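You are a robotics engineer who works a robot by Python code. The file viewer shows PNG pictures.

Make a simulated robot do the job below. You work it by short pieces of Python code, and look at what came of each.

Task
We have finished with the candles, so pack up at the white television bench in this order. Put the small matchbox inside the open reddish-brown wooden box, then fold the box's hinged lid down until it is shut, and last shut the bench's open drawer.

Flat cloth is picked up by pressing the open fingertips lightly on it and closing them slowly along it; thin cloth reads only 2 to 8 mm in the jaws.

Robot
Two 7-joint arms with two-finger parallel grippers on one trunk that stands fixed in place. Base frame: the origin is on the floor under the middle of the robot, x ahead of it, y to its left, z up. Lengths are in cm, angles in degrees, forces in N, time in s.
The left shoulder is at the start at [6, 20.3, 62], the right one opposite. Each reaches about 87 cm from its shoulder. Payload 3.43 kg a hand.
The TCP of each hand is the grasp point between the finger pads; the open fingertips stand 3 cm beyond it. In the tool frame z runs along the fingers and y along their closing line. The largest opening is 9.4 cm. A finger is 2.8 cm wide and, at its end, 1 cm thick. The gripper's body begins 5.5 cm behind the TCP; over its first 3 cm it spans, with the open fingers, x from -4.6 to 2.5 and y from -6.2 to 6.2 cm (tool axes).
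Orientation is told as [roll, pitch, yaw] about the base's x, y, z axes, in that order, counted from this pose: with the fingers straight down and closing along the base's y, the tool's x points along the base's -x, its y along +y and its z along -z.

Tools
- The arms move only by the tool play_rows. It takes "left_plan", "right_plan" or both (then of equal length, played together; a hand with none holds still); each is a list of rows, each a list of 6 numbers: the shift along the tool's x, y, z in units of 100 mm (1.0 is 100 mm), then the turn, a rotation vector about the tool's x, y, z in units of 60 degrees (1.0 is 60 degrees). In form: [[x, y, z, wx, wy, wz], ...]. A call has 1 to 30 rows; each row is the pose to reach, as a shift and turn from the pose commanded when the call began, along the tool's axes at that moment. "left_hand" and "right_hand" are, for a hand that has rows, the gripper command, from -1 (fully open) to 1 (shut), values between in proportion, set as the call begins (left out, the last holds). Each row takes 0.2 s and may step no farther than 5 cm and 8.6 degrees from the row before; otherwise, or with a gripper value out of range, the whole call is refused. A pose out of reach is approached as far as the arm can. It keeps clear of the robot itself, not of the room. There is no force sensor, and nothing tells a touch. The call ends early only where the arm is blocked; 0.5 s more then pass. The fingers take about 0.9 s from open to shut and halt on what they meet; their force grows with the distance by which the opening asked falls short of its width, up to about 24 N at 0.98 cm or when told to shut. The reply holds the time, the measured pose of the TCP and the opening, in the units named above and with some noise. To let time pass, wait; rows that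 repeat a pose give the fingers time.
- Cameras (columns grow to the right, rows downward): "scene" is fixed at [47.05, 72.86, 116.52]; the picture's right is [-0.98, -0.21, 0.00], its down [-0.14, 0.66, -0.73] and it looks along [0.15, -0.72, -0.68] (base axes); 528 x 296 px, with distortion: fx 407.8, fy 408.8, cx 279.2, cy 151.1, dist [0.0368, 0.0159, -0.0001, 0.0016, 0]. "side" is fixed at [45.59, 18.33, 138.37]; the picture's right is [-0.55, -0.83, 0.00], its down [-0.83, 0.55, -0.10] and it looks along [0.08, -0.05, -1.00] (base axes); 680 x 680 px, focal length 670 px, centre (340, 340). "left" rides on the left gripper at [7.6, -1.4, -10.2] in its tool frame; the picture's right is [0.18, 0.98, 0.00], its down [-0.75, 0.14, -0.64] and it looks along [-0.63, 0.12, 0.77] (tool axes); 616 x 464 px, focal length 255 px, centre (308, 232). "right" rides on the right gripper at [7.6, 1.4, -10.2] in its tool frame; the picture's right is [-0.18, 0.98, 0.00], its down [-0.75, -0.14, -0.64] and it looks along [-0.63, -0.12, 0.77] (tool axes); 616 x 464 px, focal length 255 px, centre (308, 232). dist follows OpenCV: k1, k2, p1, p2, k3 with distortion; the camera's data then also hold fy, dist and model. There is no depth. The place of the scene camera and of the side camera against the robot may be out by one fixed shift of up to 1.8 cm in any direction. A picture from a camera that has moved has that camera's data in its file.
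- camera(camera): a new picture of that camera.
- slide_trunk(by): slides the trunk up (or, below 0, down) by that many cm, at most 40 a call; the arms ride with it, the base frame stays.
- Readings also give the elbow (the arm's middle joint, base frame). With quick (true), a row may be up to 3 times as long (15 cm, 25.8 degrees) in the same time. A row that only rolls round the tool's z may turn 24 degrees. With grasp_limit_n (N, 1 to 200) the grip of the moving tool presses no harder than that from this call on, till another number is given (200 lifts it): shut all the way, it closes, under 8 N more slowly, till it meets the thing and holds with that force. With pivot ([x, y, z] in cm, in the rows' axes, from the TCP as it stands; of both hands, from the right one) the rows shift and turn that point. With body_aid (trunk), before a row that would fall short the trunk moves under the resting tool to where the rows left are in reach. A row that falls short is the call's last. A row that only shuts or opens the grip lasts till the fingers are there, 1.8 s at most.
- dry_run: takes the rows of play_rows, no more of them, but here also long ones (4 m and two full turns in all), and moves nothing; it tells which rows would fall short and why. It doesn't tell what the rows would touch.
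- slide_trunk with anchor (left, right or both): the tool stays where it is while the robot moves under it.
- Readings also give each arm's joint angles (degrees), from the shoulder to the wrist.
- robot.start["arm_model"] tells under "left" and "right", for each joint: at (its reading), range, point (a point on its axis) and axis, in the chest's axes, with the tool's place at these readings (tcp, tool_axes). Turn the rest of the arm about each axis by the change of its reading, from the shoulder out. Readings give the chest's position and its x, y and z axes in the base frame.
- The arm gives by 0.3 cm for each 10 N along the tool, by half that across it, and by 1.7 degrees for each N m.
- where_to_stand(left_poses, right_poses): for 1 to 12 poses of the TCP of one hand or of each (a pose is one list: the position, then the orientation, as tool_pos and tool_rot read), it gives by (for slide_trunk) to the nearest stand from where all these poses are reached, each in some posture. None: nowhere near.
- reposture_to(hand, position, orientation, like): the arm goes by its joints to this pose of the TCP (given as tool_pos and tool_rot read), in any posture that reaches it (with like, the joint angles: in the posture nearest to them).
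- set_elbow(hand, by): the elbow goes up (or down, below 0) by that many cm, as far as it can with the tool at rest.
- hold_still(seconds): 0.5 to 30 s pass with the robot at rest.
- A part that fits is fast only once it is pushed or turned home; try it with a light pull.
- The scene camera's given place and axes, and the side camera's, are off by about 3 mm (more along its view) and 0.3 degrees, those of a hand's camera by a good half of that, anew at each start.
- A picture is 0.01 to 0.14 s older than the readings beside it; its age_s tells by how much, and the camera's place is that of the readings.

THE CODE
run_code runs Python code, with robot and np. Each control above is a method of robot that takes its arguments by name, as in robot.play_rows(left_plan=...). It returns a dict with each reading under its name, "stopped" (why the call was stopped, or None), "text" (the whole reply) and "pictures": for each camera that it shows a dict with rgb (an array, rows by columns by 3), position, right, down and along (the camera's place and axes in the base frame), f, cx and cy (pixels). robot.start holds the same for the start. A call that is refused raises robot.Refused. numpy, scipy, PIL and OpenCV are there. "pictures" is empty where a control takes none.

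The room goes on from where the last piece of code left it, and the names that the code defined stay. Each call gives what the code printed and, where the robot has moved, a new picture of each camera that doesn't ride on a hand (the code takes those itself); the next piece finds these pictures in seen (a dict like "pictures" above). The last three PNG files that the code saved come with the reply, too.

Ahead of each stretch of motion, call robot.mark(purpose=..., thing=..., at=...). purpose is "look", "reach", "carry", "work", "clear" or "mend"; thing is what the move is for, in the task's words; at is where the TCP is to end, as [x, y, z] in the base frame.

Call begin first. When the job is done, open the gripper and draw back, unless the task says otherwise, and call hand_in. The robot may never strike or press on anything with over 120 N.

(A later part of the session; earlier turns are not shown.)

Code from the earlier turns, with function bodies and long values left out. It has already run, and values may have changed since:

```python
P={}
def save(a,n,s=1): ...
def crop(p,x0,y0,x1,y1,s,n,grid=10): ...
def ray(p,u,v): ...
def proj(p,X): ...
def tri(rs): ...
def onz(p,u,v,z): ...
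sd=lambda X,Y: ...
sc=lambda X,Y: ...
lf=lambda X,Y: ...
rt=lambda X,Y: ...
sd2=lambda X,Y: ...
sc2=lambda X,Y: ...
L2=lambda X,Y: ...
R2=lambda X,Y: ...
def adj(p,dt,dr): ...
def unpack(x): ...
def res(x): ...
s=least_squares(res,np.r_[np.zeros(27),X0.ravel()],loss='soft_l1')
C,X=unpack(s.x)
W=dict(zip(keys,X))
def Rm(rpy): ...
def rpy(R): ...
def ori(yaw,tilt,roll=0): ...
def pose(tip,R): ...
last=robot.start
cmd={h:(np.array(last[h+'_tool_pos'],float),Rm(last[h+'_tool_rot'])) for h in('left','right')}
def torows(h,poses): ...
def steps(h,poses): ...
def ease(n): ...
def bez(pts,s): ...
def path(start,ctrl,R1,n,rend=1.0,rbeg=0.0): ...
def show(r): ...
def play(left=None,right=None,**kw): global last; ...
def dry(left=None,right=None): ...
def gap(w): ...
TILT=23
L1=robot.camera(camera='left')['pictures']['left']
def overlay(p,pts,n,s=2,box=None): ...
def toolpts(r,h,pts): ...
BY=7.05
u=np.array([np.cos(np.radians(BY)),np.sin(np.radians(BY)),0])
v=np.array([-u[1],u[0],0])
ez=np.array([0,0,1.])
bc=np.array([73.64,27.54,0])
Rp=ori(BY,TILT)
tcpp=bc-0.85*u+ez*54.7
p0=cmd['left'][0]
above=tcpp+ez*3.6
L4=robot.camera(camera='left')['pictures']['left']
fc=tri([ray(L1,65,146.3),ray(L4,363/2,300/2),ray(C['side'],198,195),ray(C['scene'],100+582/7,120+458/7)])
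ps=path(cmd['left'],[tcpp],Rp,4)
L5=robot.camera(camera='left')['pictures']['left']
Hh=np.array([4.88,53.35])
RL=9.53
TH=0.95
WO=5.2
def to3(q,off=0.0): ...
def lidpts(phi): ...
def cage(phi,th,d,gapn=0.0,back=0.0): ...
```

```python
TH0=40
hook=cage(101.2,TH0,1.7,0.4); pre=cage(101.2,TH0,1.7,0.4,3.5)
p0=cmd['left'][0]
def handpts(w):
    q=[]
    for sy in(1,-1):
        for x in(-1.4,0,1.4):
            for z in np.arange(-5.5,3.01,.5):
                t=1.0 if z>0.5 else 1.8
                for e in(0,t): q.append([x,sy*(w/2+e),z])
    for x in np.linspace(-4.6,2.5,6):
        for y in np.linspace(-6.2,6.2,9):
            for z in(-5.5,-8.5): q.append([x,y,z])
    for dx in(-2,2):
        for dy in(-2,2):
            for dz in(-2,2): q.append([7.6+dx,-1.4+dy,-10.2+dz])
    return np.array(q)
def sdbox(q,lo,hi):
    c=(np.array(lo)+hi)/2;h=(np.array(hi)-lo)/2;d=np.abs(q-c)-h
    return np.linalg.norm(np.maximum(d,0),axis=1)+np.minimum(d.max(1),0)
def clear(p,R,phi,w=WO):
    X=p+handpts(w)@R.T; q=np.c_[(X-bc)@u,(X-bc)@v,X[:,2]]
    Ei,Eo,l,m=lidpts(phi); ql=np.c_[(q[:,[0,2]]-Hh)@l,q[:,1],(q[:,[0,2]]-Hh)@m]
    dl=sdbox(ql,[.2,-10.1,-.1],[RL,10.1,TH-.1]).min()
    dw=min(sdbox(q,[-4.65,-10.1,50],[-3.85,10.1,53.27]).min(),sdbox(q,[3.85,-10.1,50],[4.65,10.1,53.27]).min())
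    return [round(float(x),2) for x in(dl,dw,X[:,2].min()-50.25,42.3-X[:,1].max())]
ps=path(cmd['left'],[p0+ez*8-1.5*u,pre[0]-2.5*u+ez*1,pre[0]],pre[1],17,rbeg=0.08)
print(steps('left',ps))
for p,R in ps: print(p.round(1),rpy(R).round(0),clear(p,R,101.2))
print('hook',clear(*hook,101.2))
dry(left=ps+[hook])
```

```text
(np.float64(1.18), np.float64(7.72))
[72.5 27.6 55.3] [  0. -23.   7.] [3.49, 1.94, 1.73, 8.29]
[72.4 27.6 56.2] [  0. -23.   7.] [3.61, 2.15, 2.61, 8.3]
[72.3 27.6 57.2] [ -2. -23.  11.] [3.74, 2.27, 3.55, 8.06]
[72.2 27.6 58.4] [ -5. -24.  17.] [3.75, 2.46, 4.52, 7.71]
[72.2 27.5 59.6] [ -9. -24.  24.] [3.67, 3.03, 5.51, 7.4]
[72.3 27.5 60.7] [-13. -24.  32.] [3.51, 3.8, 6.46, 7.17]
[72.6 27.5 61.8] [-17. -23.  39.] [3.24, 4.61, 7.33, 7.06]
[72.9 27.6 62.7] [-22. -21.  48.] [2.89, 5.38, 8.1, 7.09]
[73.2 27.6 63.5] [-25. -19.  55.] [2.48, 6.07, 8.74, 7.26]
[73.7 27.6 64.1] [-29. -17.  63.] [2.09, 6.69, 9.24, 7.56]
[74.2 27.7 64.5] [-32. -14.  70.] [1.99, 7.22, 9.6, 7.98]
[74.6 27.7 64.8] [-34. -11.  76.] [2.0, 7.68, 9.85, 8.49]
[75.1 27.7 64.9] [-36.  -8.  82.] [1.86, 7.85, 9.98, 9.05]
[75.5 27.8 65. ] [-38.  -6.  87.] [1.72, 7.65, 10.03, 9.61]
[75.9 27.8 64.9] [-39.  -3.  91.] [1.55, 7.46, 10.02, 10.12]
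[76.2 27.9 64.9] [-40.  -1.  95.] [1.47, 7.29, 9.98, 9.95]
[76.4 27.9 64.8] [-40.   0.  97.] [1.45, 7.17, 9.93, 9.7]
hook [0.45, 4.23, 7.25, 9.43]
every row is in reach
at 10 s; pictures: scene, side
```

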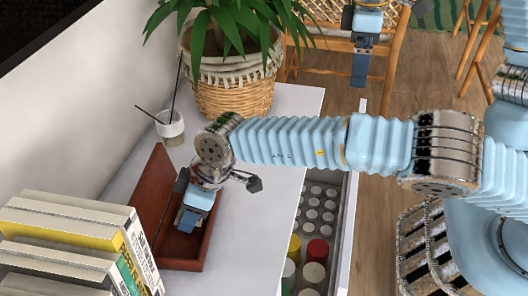

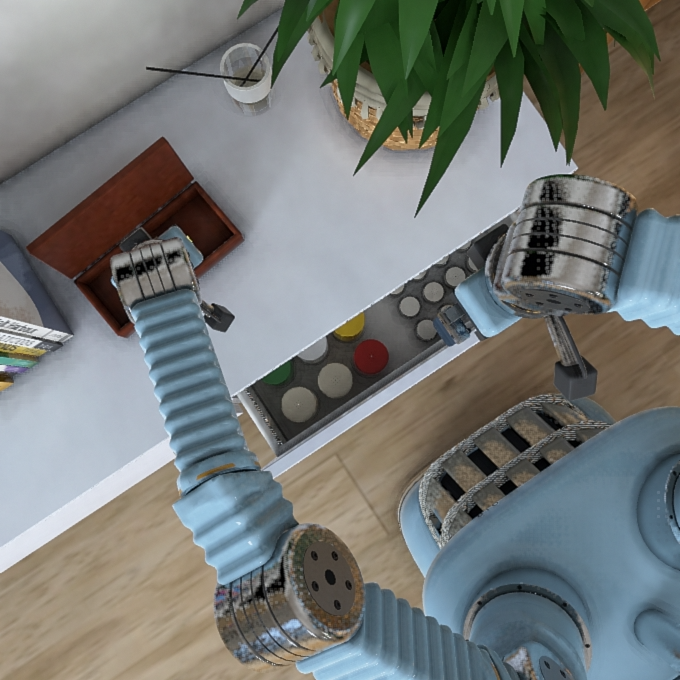

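```python
robot.mark(purpose='clear',thing='small matchbox',at=list(map(float,cmd['left'][0].round(1))))
r=play(left=[cmd['left']],left_hand=gap(WO))
assert r['left_opening']>4.4
robot.mark(purpose='reach',thing="box's hinged lid",at=list(map(float,hook[0].round(1))))
r=play(left=ps)
L6=robot.camera(camera='left')['pictures']['left']
Ei,Eo,_,_=lidpts(101.2)
edge=[to3(E,o) for E in(Ei,Eo) for o in(-10.1,-5,0,5,10.1)]
overlay(L6,edge+[W[k] for k in('bFLt','bFRt','bBRt','bBLt')],'a.png',2)
crop(robot.camera(camera='scene')['pictures']['scene'],100,100,290,290,6,'c.png')
```

```text
t 10.9 stopped None
left [72.74, 27.52, 54.64] [0.1, -23.1, 7.0] 5.22 [8.8, 47.5, 13.8, 63.6, -41.0, 50.9, 22.5] | cmd [72.64 27.62 54.65] [  0.  -23.    7.1]
right [45.03, 0.6, 75.8] [-0.2, 0.0, 0.0] 9.42 [-40.8, 26.0, -2.8, 78.0, -14.5, 88.7, 40.2] | cmd [45.05  0.6  75.77] [-0.2  0.   0. ]
chest [0.21, -0.03, 61.98]
t 14.7 stopped None
left [76.35, 27.64, 64.73] [-40.3, -0.1, 96.8] 5.22 [-4.3, 41.4, -6.2, 62.2, -27.3, 37.4, 106.4] | cmd [76.41 27.88 64.8 ] [-40.    0.   97.1]
right [45.03, 0.6, 75.8] [-0.2, 0.0, 0.0] 9.42 [-40.8, 26.0, -2.8, 78.0, -14.5, 88.7, 40.2] | cmd [45.05  0.6  75.77] [-0.2  0.   0. ]
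chest [0.21, -0.04, 61.98]
at 15 s; pictures: scene, side, a.png, c.png
```

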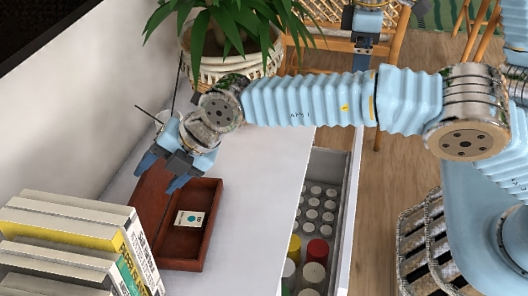

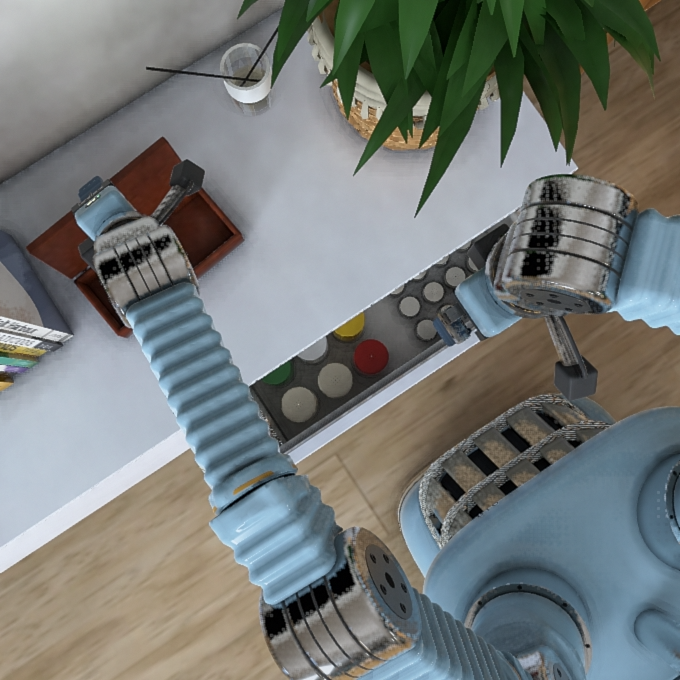

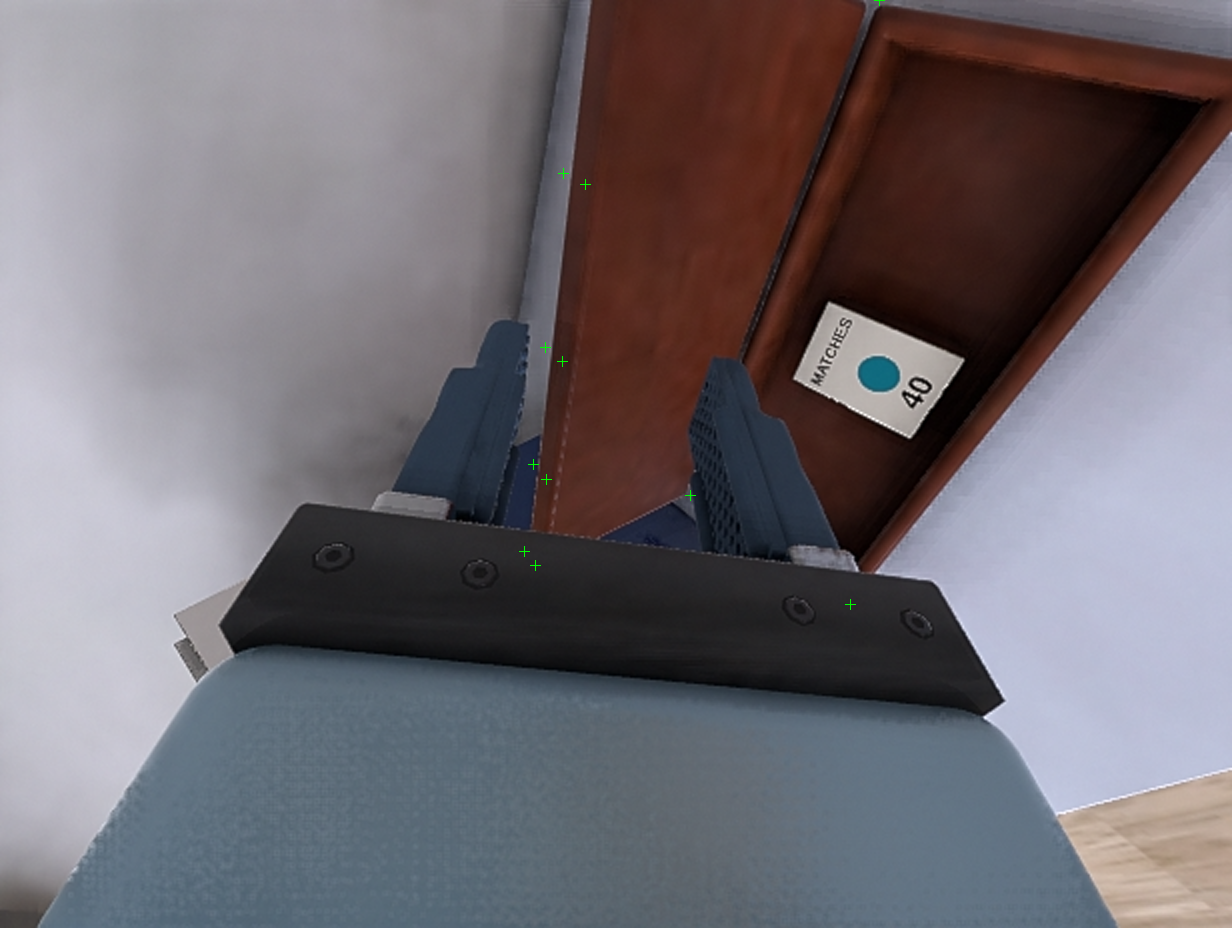

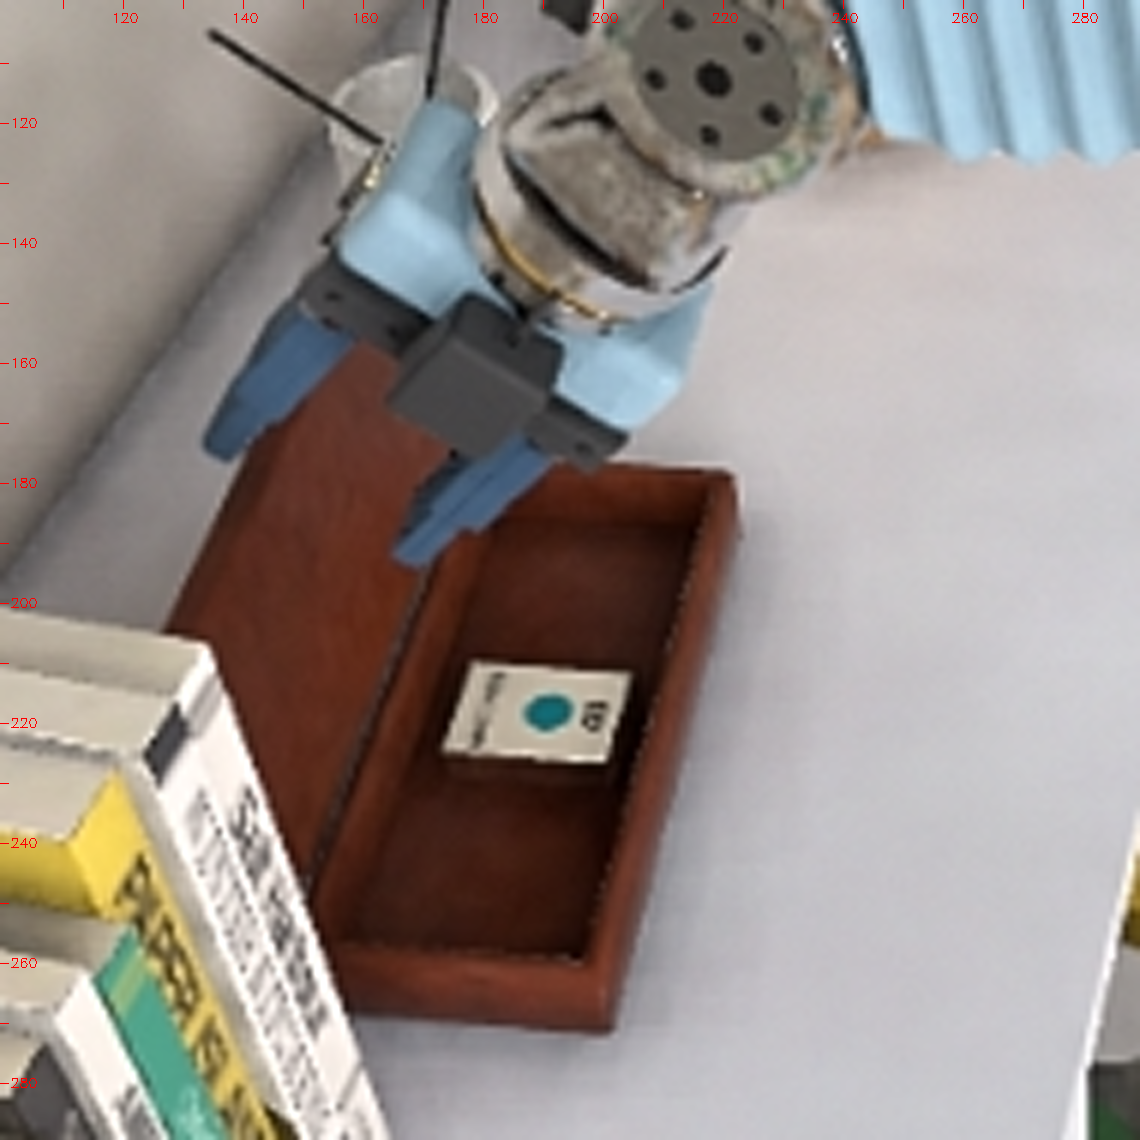

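```python
cmd['left']=(np.array(last['left_tool_pos'],float),cmd['left'][1])
RL=9.42; PH0=100.4
hook=cage(PH0,TH0,1.8,0.35)
ps=[(cmd['left'][0]+(hook[0]-cmd['left'][0])*s,hook[1]) for s in(0.25,0.6,0.88,1.0)]
phis=[PH0-1,96,91,85.5,80,75,72]
for i,ph in enumerate(phis):
    k=(PH0-ph)/(PH0-72)
    ps.append(cage(ph,TH0-2*k,1.8-0.4*k**0.7,0.1 if i==0 else 0))
for (p,R),ph in zip(ps,[PH0]*4+phis): print(p.round(2),ph,clear(p,R,ph))
print(steps('left',ps)); dry(left=ps)
robot.mark(purpose='work',thing="box's hinged lid",at=list(map(float,ps[-1][0].round(1))))
r=play(left=ps)
L7=robot.camera(camera='left')['pictures']['left']
Ei,Eo,_,_=lidpts(72)
edge=[to3(E,o) for E in(Ei,Eo) for o in(-10.1,-5,0,5,10.1)]
overlay(L7,edge+[W[k] for k in('bFLt','bFRt','bBRt','bBLt')],'a.png',2)
S7=adj(robot.camera(camera='scene')['pictures']['scene'],s.x[:3]+s.x[3:6],s.x[6:9])
overlay(S7,edge+[W[k] for k in('bFLt','bFRt','bBRt','bFLb')],'c.png',6,(100,100,290,290))
```

```text
[76.89 27.77 64.03] 100.4 [0.88, 6.31, 9.17, 9.82]
[77.65 27.94 63.05] 100.4 [0.41, 5.21, 8.19, 9.64]
[78.26 28.08 62.27] 100.4 [0.38, 4.39, 7.41, 9.5]
[78.52 28.14 61.93] 100.4 [0.4, 4.05, 7.07, 9.44]
[78.15 28.1  61.85] 99.4 [0.23, 3.97, 6.99, 9.49]
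[77.48 28.02 61.98] 96 [0.14, 4.18, 7.12, 9.56]
[76.62 27.91 62.18] 91 [0.07, 4.64, 7.32, 9.67]
[75.68 27.79 62.3 ] 85.5 [0.03, 5.2, 7.46, 9.78]
[74.73 27.68 62.34] 80 [0.02, 5.81, 7.5, 9.89]
[73.89 27.57 62.29] 75 [0.06, 5.43, 7.46, 9.98]
[73.39 27.51 62.23] 72 [0.09, 5.1, 7.4, 10.04]
(np.float64(1.25), np.float64(0.39))
every row is in reach
t 17.4 stopped None
left [73.5, 27.57, 62.39] [-38.3, -0.2, 96.8] 5.22 [-4.8, 37.3, -7.3, 72.9, -30.0, 33.3, 110.1] | cmd [73.39 27.51 62.23] [-38.  -0.  97.]
right [45.03, 0.6, 75.8] [-0.2, 0.0, 0.0] 9.42 [-40.9, 26.0, -2.8, 77.8, -14.5, 89.0, 40.2] | cmd [45.05  0.6  75.77] [-0.2  0.   0. ]
chest [0.25, -0.04, 61.81]
at 17 s; pictures: scene, side, a.png, c.png
```

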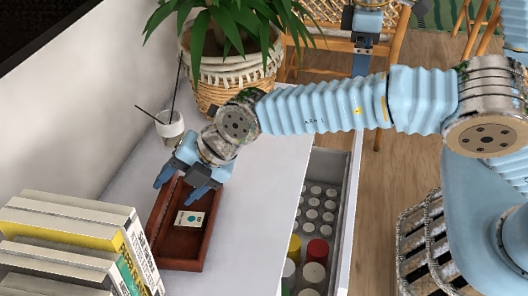

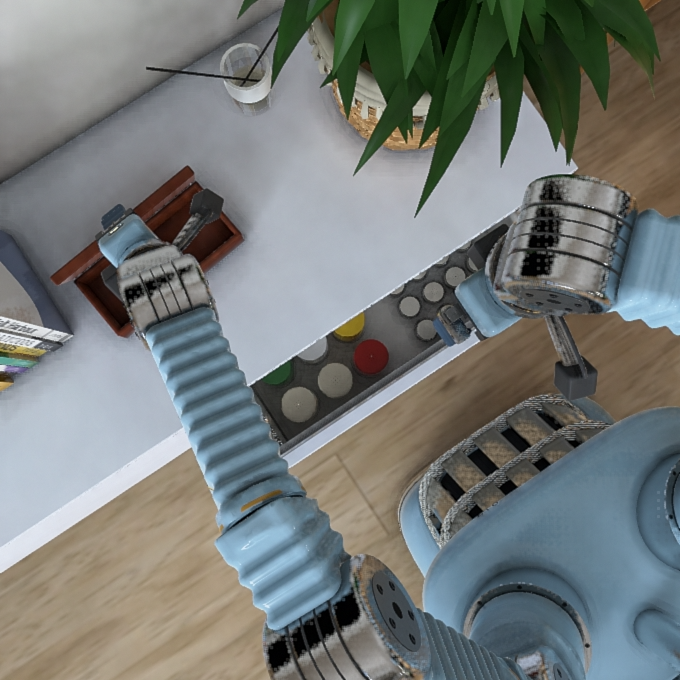

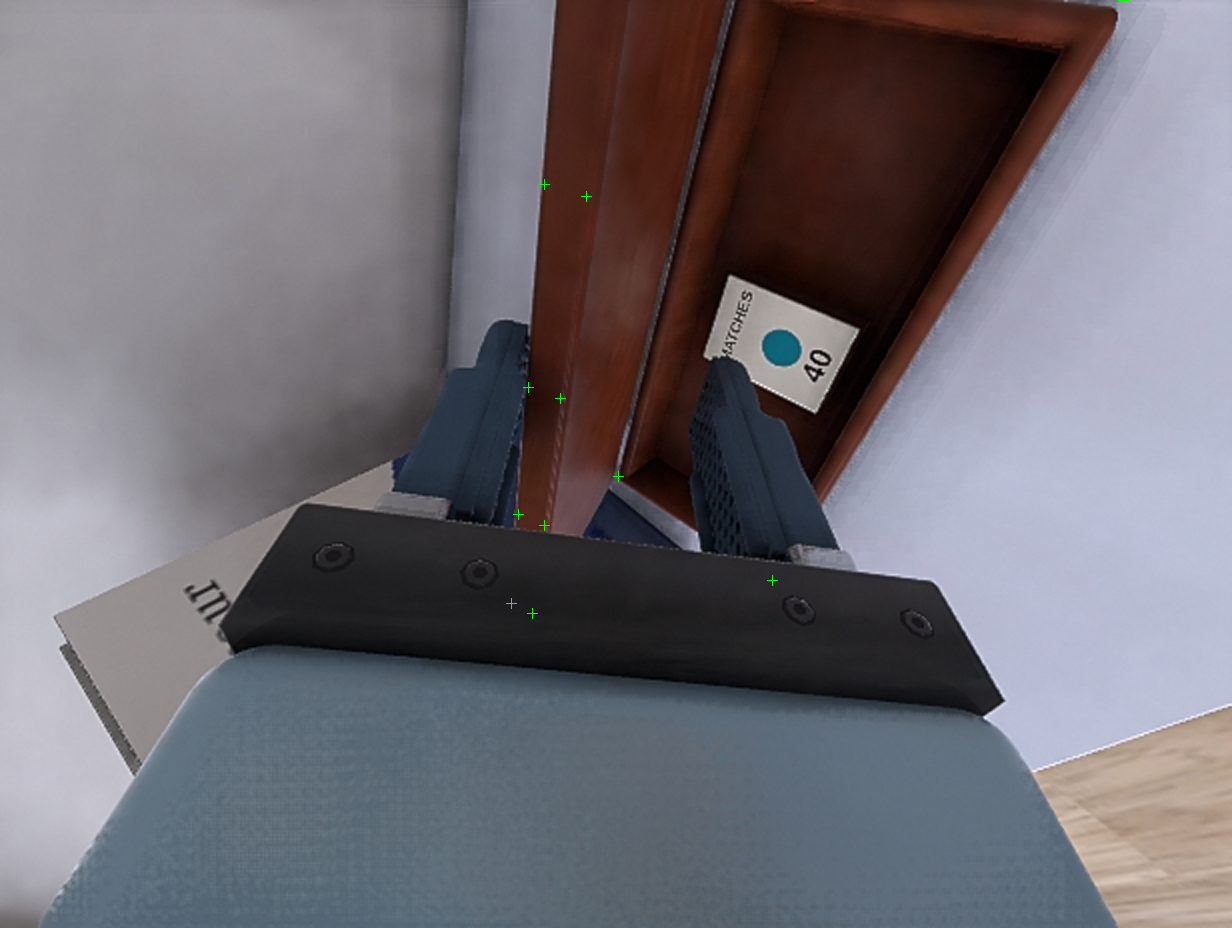

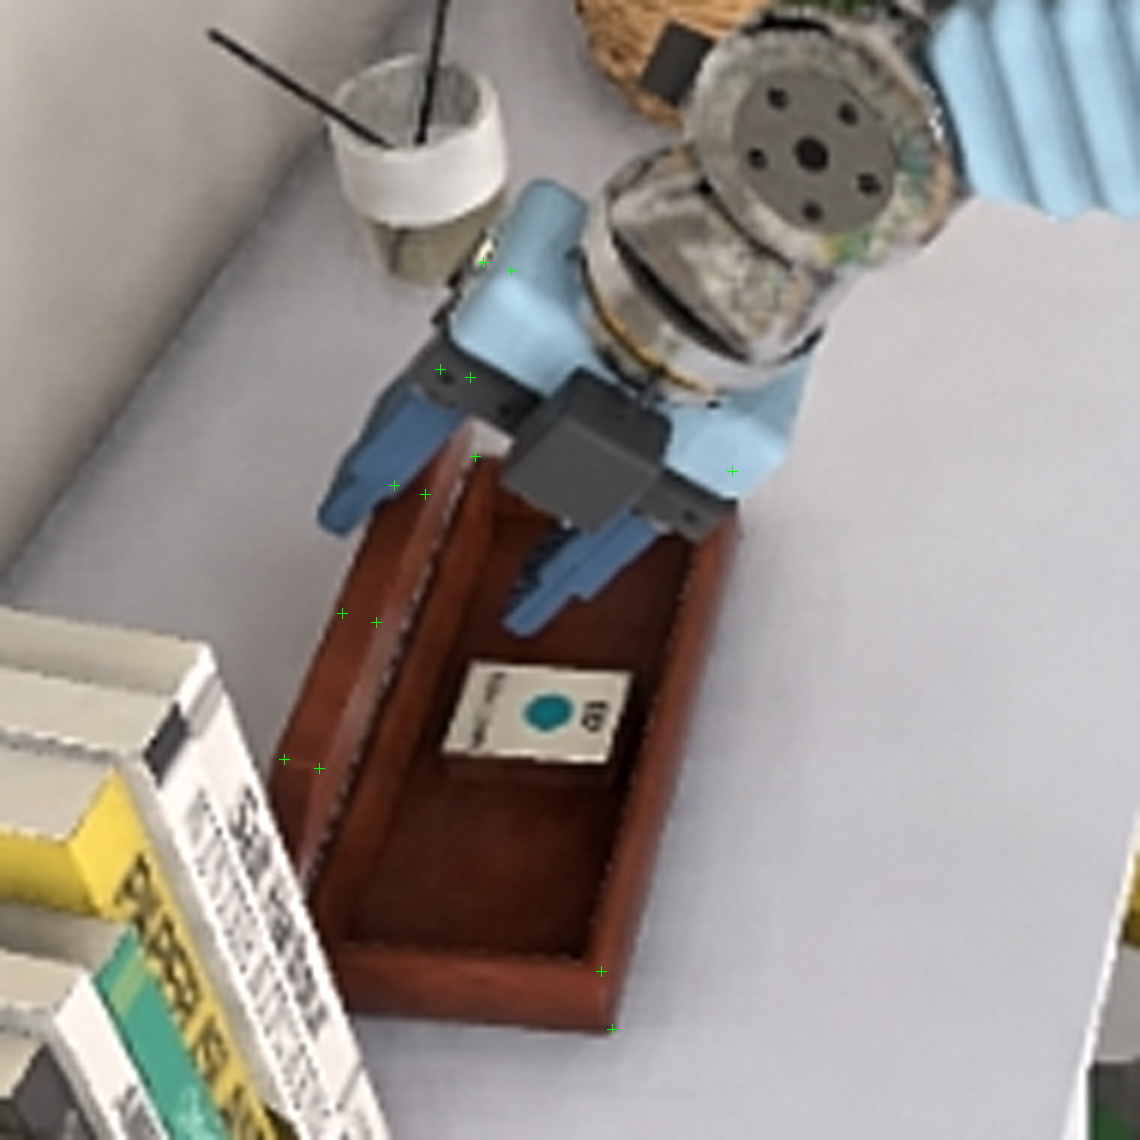

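```python
cmd['left']=(np.array(last['left_tool_pos'],float),cmd['left'][1])
TH=1.28
phis=[67,61,54,46,38,30,22.5,15.5,9.5,5,1.8,0]
ths=[38,38,38,38,38,37.5,36.5,35,34,33,32.3,32]
ps=[cage(ph,th,1.35,-0.08 if ph==0 else 0) for ph,th in zip(phis,ths)]
print(cmd['left'][0])
for (p,R),ph in zip(ps,phis): print(p.round(2),ph,clear(p,R,ph))
print(steps('left',ps)); dry(left=ps)
robot.mark(purpose='work',thing="box's hinged lid",at=list(map(float,ps[-1][0].round(1))))
r=play(left=ps)
L8=robot.camera(camera='left')['pictures']['left']
Ei,Eo,_,_=lidpts(0)
edge=[to3(E,o) for E in(Ei,Eo) for o in(-10.1,-5,0,5,10.1)]
overlay(L8,edge+[W[k] for k in('bFLt','bFRt','bBRt','bBLt')],'a.png',2)
S8=adj(robot.camera(camera='scene')['pictures']['scene'],s.x[:3]+s.x[3:6],s.x[6:9])
overlay(S8,[W[k] for k in('bFLb',)],'c.png',7,(130,140,290,290))
```

```text
[73.5  27.57 62.39]
[72.87 27.44 62.18] 67 [0.09, 4.81, 7.35, 10.11]
[71.93 27.33 61.86] 61 [0.05, 4.17, 7.03, 10.22]
[70.89 27.2  61.36] 54 [0.01, 3.51, 6.53, 10.35]
[69.9  27.08 60.74] 46 [-0.0, 2.89, 5.91, 10.47]
[69.03 26.97 60.01] 38 [-0.0, 2.38, 5.18, 10.58]
[68.27 26.88 59.2 ] 30 [-0.0, 2.21, 4.38, 10.67]
[67.69 26.8  58.39] 22.5 [-0.0, 2.02, 3.59, 10.72]
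[67.26 26.75 57.61] 15.5 [-0.0, 2.23, 2.84, 10.75]
[66.97 26.72 56.88] 9.5 [0.0, 2.55, 2.13, 10.77]
[66.82 26.7  56.33] 5 [-0.0, 2.11, 1.6, 10.77]
[66.74 26.69 55.93] 1.8 [0.0, 1.67, 1.22, 10.77]
[66.71 26.68 55.62] 0 [-0.08, 1.35, 0.91, 10.76]
(np.float64(1.18), np.float64(1.5))
every row is in reach
t 20.0 stopped None
left [66.76, 26.67, 55.88] [-32.8, 0.1, 96.8] 5.33 [-8.4, 32.6, -13.2, 92.2, -32.6, 24.7, 116.3] | cmd [66.71 26.68 55.62] [-32.  -0.  97.]
right [45.15, 0.72, 75.74] [-0.2, 0.0, 0.0] 9.42 [-40.8, 26.1, -2.8, 77.8, -14.5, 88.9, 40.2] | cmd [45.05  0.6  75.77] [-0.2  0.   0. ]
chest [0.2, -0.05, 61.83]
at 20 s; pictures: scene, side, a.png, c.png
```

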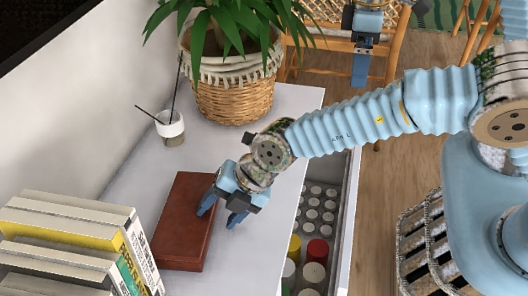

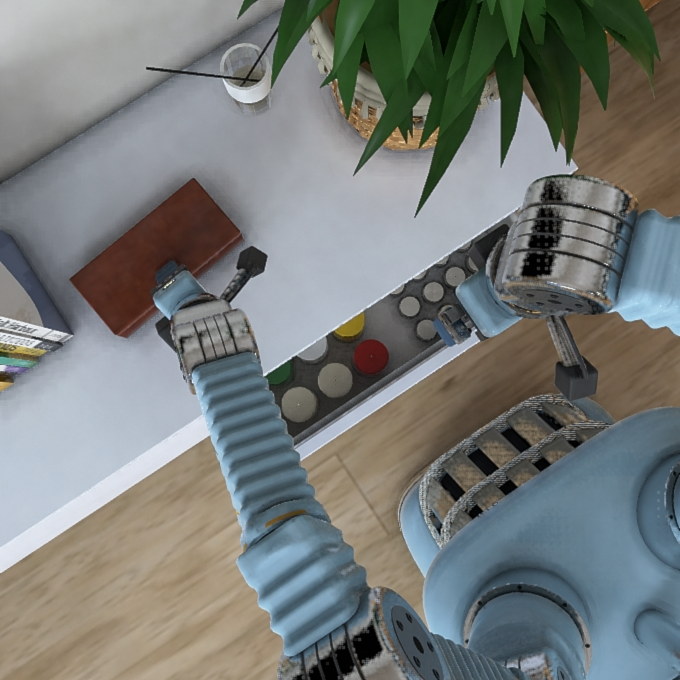

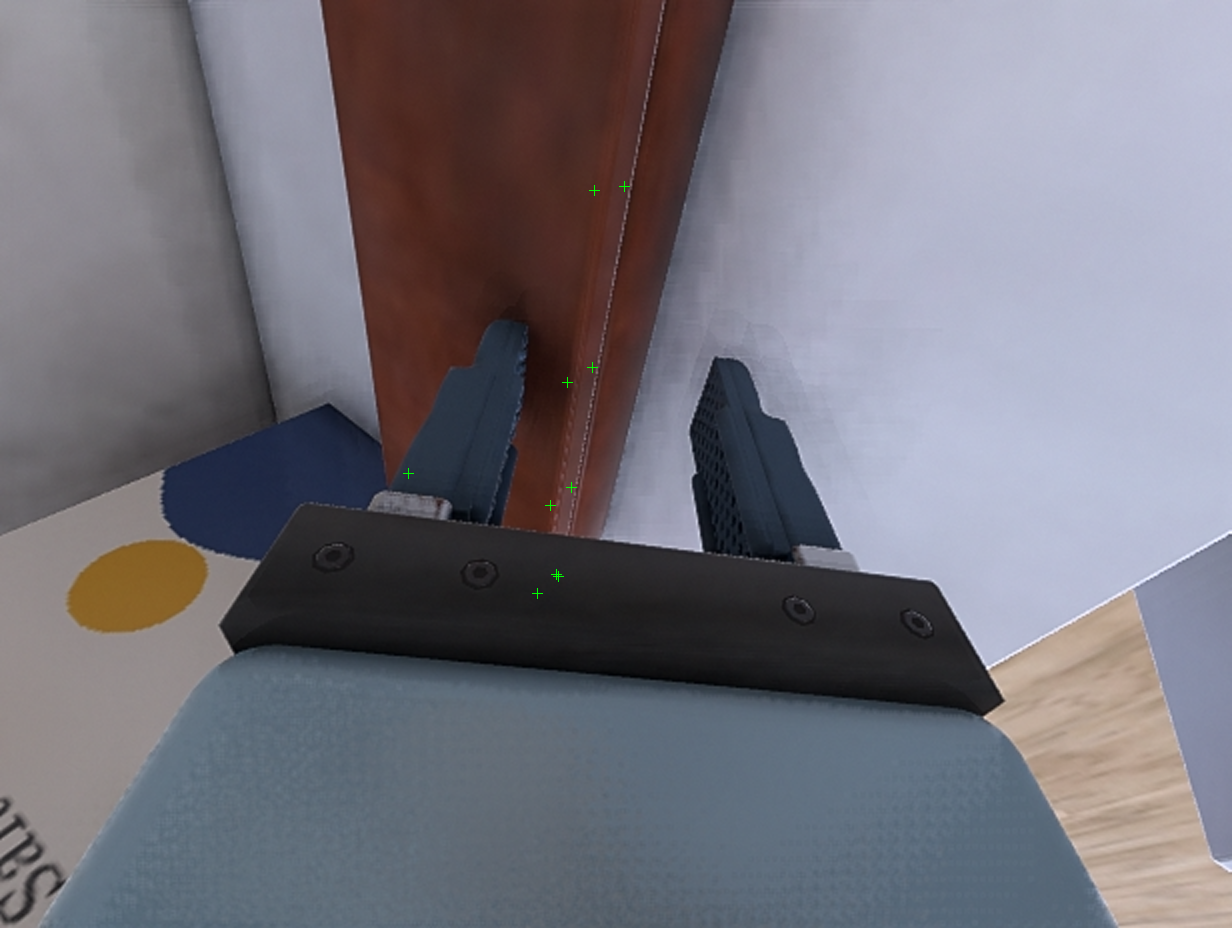

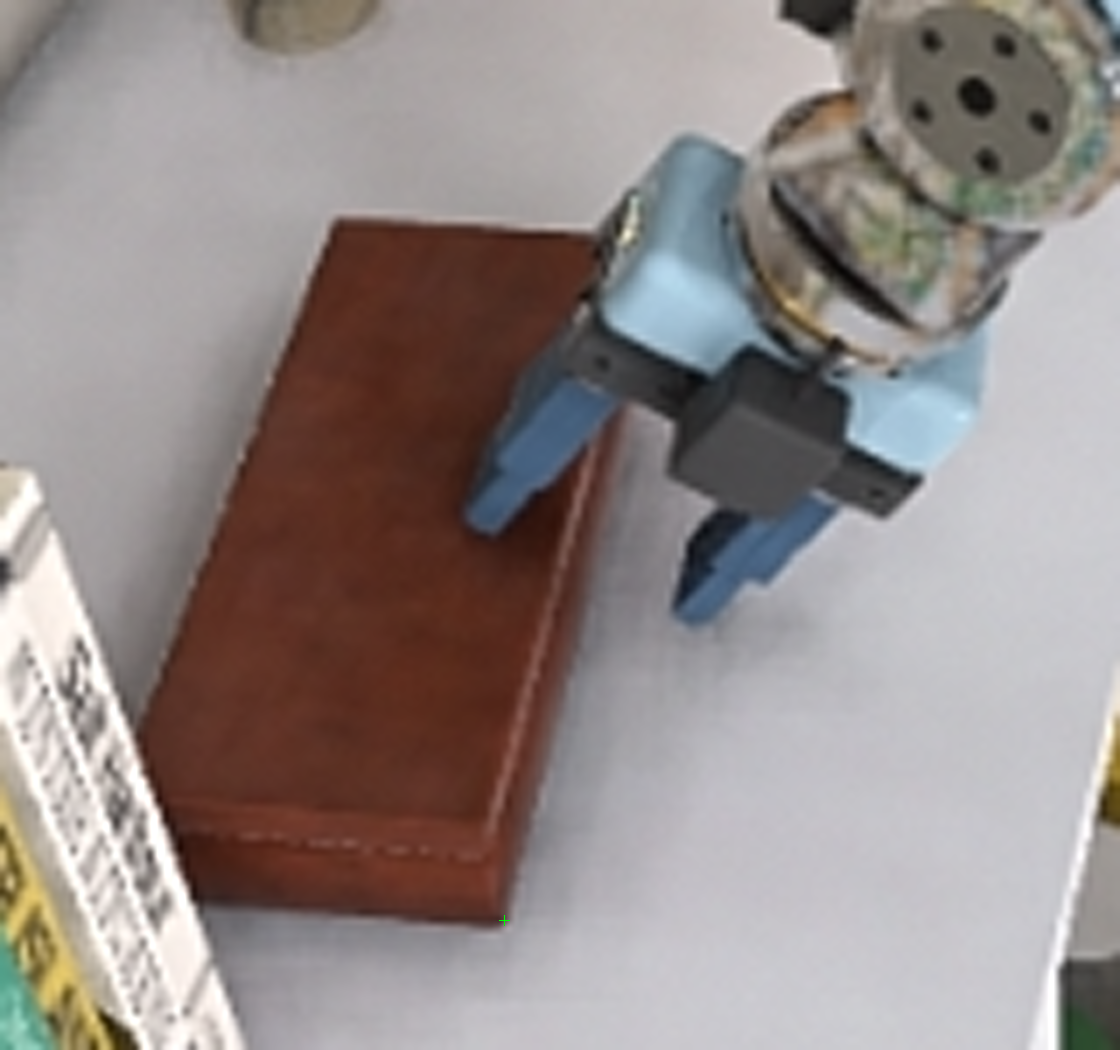

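```python
def T(o): 
    X,e=tri([ray(C[c],*uv) for c,uv in o]); return X.round(2),e
print('door top-left',T([lf(551,692),rt(410,452),sd2(76,797)]))
print('door bottom-left',T([lf(604,365),sd2(188,790)]))
print('drawer bottom-left',T([lf(630,98),R2(910,18)]))
print('drawer bottom-right',T([L2(127,53),R2(397,137)]))
print('base front',onz(C['side'],400,500,15),onz(C['side'],425,590,62),onz(C['side'],425,590,50))
# bench edge seen by the near left-hand picture
for uv in[(748/2,0),(900/2,340/2),(1054/2,668/2)]: print('edge',onz(L1,*uv,50.25).round(2))
for uv in[(1232/2,533/2),(990/2,666/2)]: print('edge8',onz(L8,*uv,50.25).round(2))
crop(P['left'],230,100,616,260,4,'a.png')
crop(P['right'],90,80,300,230,6,'b.png')
crop(L1,340,0,540,340,4,'c.png')
```

```text
door top-left (array([53.63, 34.32, 48.57]), [0.16, 0.04, 0.19])
door bottom-left (array([53.7 , 34.36, 12.69]), [0.02, 0.02])
drawer bottom-left (array([41.79, 33.86, 11.64]), [0.1, 0.1])
drawer bottom-right (array([ 41.81, -26.97,  10.27]), [0.25, 0.25])
base front [24.74546559 18.82212424 15.        ] [22.80636451 21.89205926 62.        ] [19.34620566 22.41416309 50.        ]
edge [53.98 26.01 50.25]
edge [54.11 40.33 50.25]
edge [ 54.03 147.63  50.25]
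edge8 [53.97 23.41 50.25]
edge8 [54.03 30.52 50.25]
at 20 s; pictures: a.png, b.png, c.png
```

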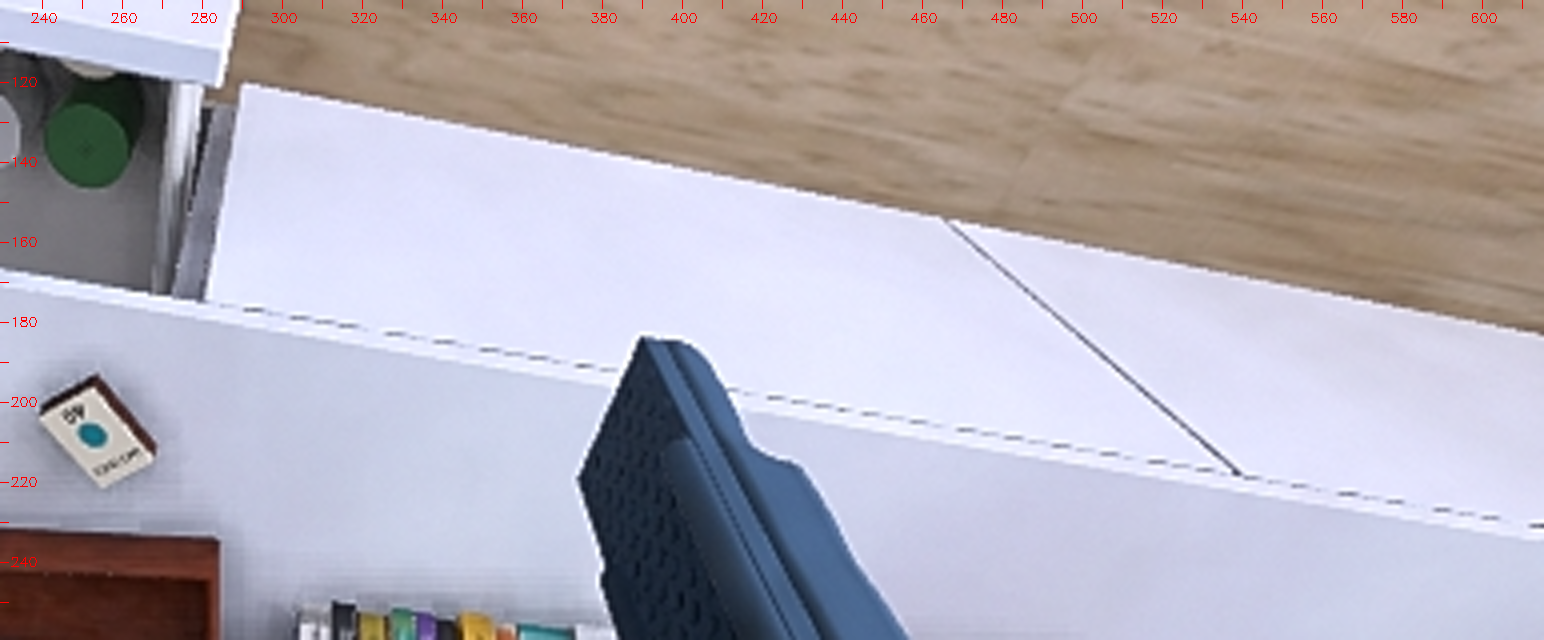

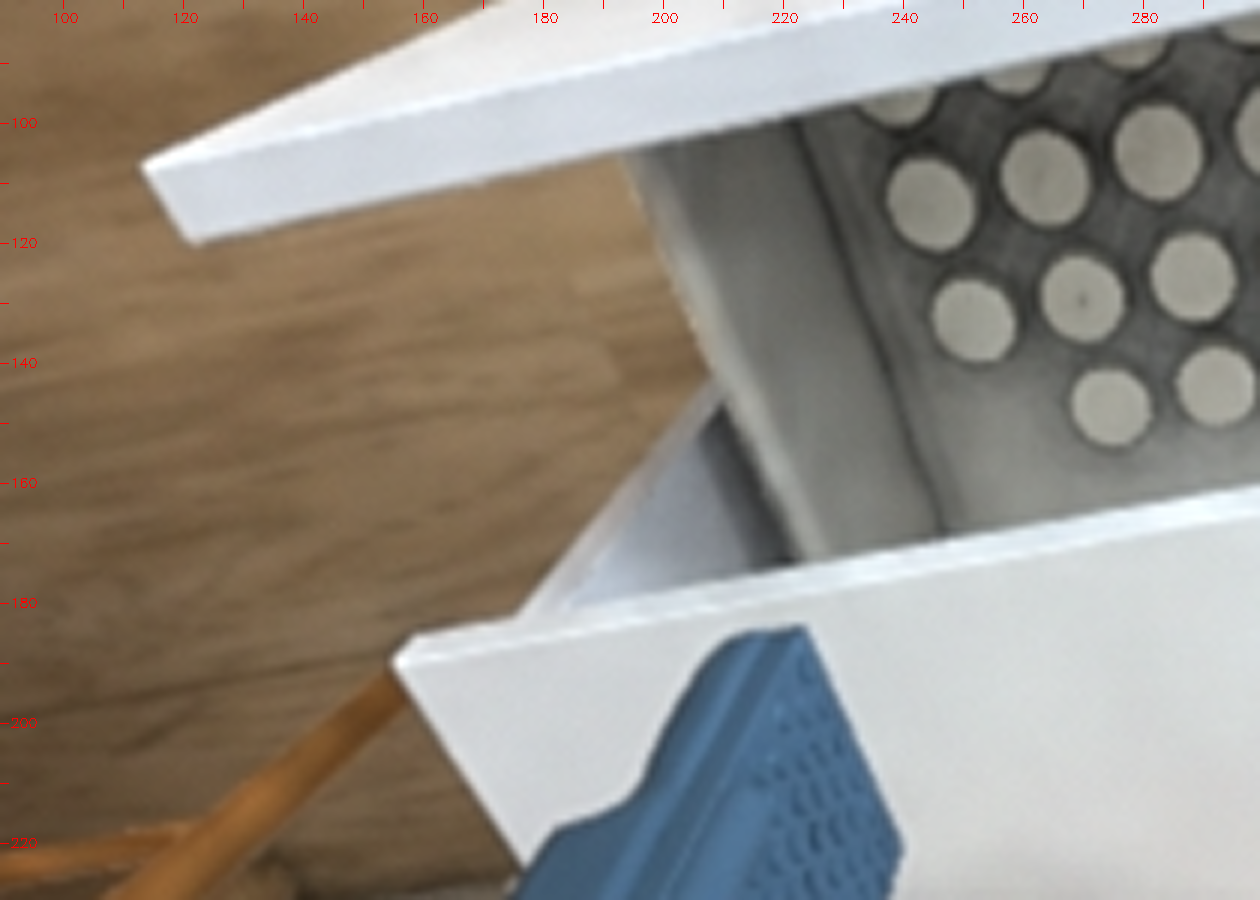

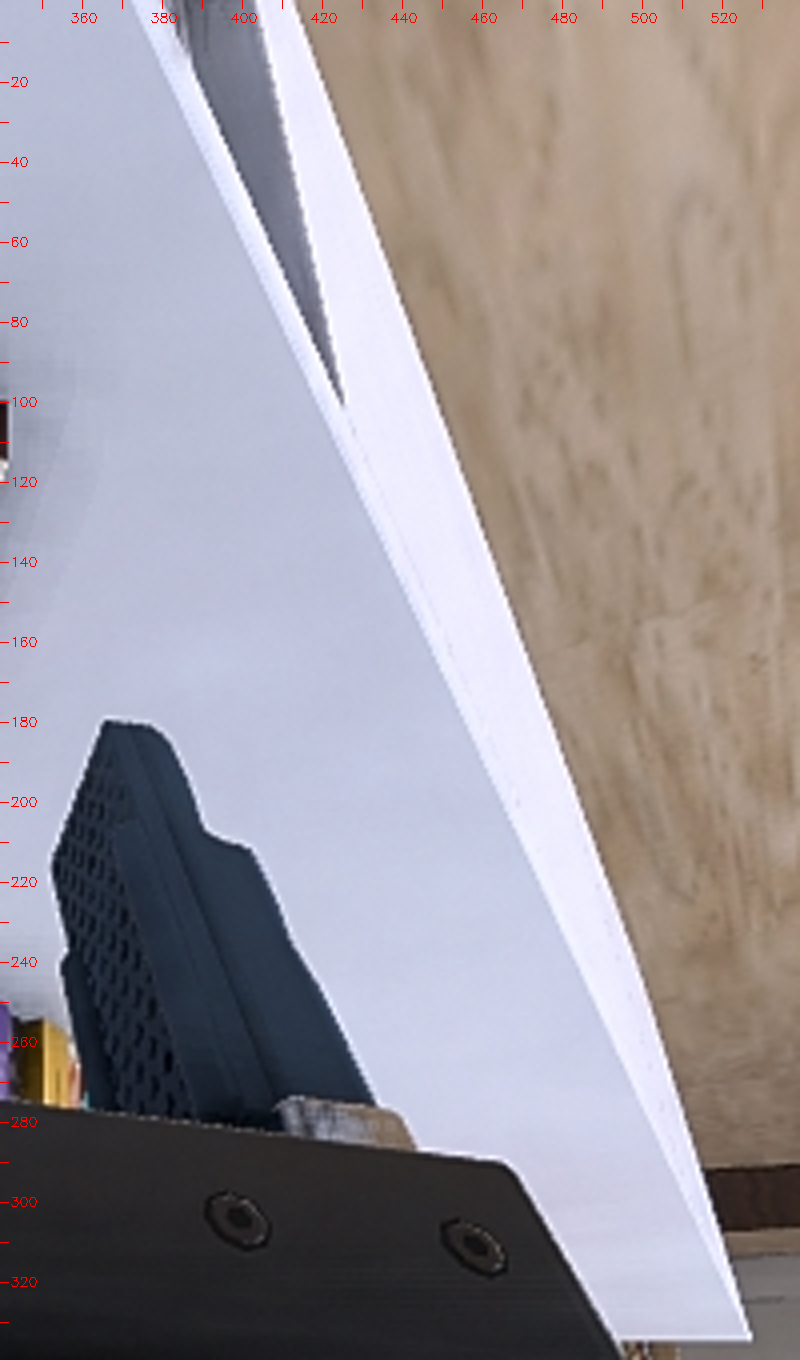

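```python
for z in(30,40,50,60): print(z,onz(C['side'],500,482,z).round(1),onz(C['side'],470,436,z).round(1),onz(C['scene'],445,190,z).round(1),onz(C['scene'],397,235,z).round(1))
cmd['right']=(np.array(last['right_tool_pos'],float),Rm(last['right_tool_rot']))
DT=18; Rd=ori(0,DT)
lead=3*Rd[:,2]-1.4*Rd[:,0]; print(lead)
prep=np.array([41.8-2.0,3.9,45.0])-lead; endp=np.array([54.0,3.9,45.0])-lead
pr=path(cmd['right'],[[37.5,3,68],[prep[0]-0.3,3.9,56],prep],Rd,12)
for p,R in pr: print(p.round(1),(p+lead).round(1))
print(steps('right',pr)); dry(right=pr+[(endp,Rd)])
```

```text
30 [20.7  4.  30. ] [29.3  3.8 30. ] [ 16.5 -12.7  30. ] [29.6  5.8 30. ]
40 [22.9  5.3 40. ] [30.7  5.2 40. ] [19.9 -2.8 40. ] [31.5 13.6 40. ]
50 [25.2  6.7 50. ] [32.2  6.6 50. ] [23.3  7.2 50. ] [33.4 21.3 50. ]
60 [27.4  8.  60. ] [33.6  7.9 60. ] [26.7 17.1 60. ] [35.3 29.1 60. ]
[ 2.25853011  0.         -2.42054576]
[44.2  1.  74.7] [46.5  1.  72.3]
[42.9  1.4 73.1] [45.2  1.4 70.7]
[41.6  1.9 70.9] [43.8  1.9 68.5]
[40.2  2.3 68.3] [42.5  2.3 65.8]
[39.2  2.8 65.2] [41.4  2.8 62.8]
[38.4  3.2 61.9] [40.6  3.2 59.5]
[37.9  3.5 58.6] [40.1  3.5 56.2]
[37.6  3.7 55.4] [39.8  3.7 53. ]
[37.5  3.8 52.6] [39.7  3.8 50.2]
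[37.5  3.9 50.3] [39.7  3.9 47.8]
[37.5  3.9 48.5] [39.8  3.9 46.1]
[37.5  3.9 47.4] [39.8  3.9 45. ]
(np.float64(3.41), np.float64(1.97))
every row is in reach
at 20 s; pictures: scene, side
```

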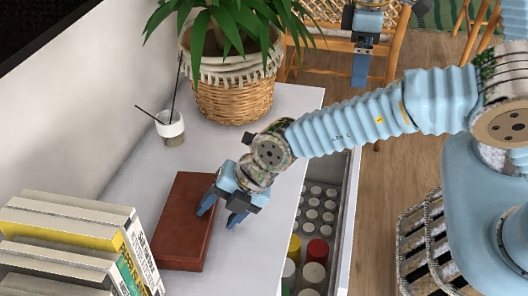

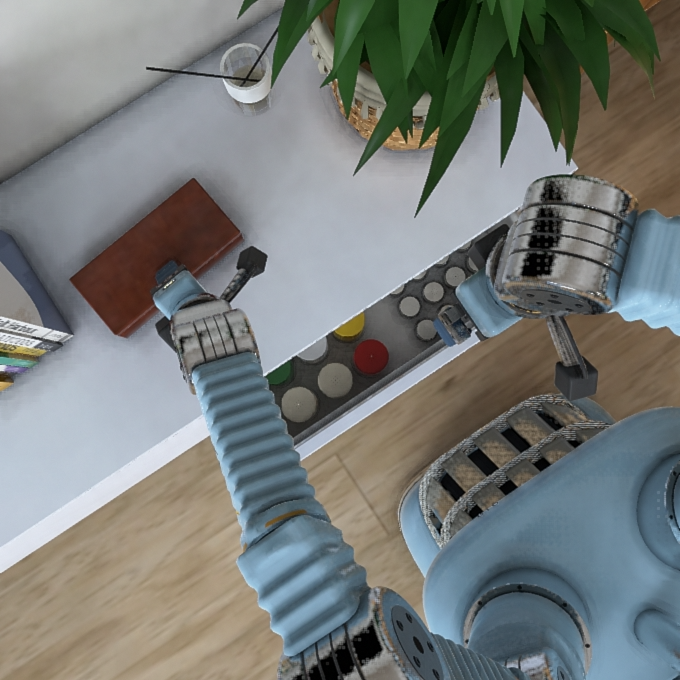

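```python
DT=12; Rd=ori(0,DT)
lead=3*Rd[:,2]-1.4*Rd[:,0]
prep=np.array([41.8-1.7,3.9,45.5])-lead; endp=np.array([54.0,3.9,45.5])-lead
pr=path(cmd['right'],[[38.2,3,68],[prep[0]-0.3,3.9,56],prep],Rd,11)
p0,R0=cmd['left']
lend=np.array([57.5,33.0,65.0])
pl=path(cmd['left'],[p0+np.array([-2,0,7]),lend],R0,6)
print(steps('left',pl),steps('right',pr)); dry(left=pl); dry(right=pr+[(endp,Rd)])
robot.mark(purpose='clear',thing="box's hinged lid",at=list(map(float,lend)))
r=play(left=pl)
robot.mark(purpose='reach',thing="bench's open drawer",at=list(map(float,prep.round(1))))
r=play(right=pr,right_hand=1.0)
R1=robot.camera(camera='right')['pictures']['right']
pts=[[41.8,y,48.3] for y in range(-10,20,5)]+[[43.4,y,48.3] for y in range(-10,20,5)]+[[53.9,y,50.25] for y in range(-10,20,5)]
overlay(R1,pts,'a.png',2)
crop(robot.camera(camera='scene')['pictures']['scene'],120,60,440,296,4,'c.png')
```

```text
(np.float64(3.3), np.float64(0.0)) (np.float64(3.65), np.float64(1.44))
every row is in reach
every row is in reach
t 21.5 stopped None
left [57.3, 33.16, 64.89] [-32.4, 0.1, 96.7] 5.23 [-2.8, 11.1, -9.4, 103.5, -28.9, 32.8, 104.9] | cmd [57.5 33.  65. ] [-32.   0.  97.]
right [45.18, 0.75, 75.71] [-0.2, 0.0, 0.0] 9.42 [-40.8, 26.1, -2.8, 77.6, -14.4, 89.0, 40.1] | cmd [45.15  0.72 75.74] [-0.2  0.   0. ]
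chest [0.21, -0.02, 61.77]
t 24.9 stopped None
left [57.35, 33.14, 64.89] [-32.3, 0.0, 96.8] 5.23 [-2.9, 11.2, -9.5, 103.3, -28.9, 32.9, 105.0] | cmd [57.5 33.  65. ] [-32.   0.  97.]
right [37.98, 3.91, 48.36] [0.3, -12.0, -0.4] 0.02 [-51.5, 35.0, -11.2, 124.7, -35.0, 29.4, 72.1] | cmd [38.11  3.9  48.14] [  0. -12.  -0.]
chest [0.2, -0.01, 61.77]
at 25 s; pictures: scene, side, a.png, c.png
```

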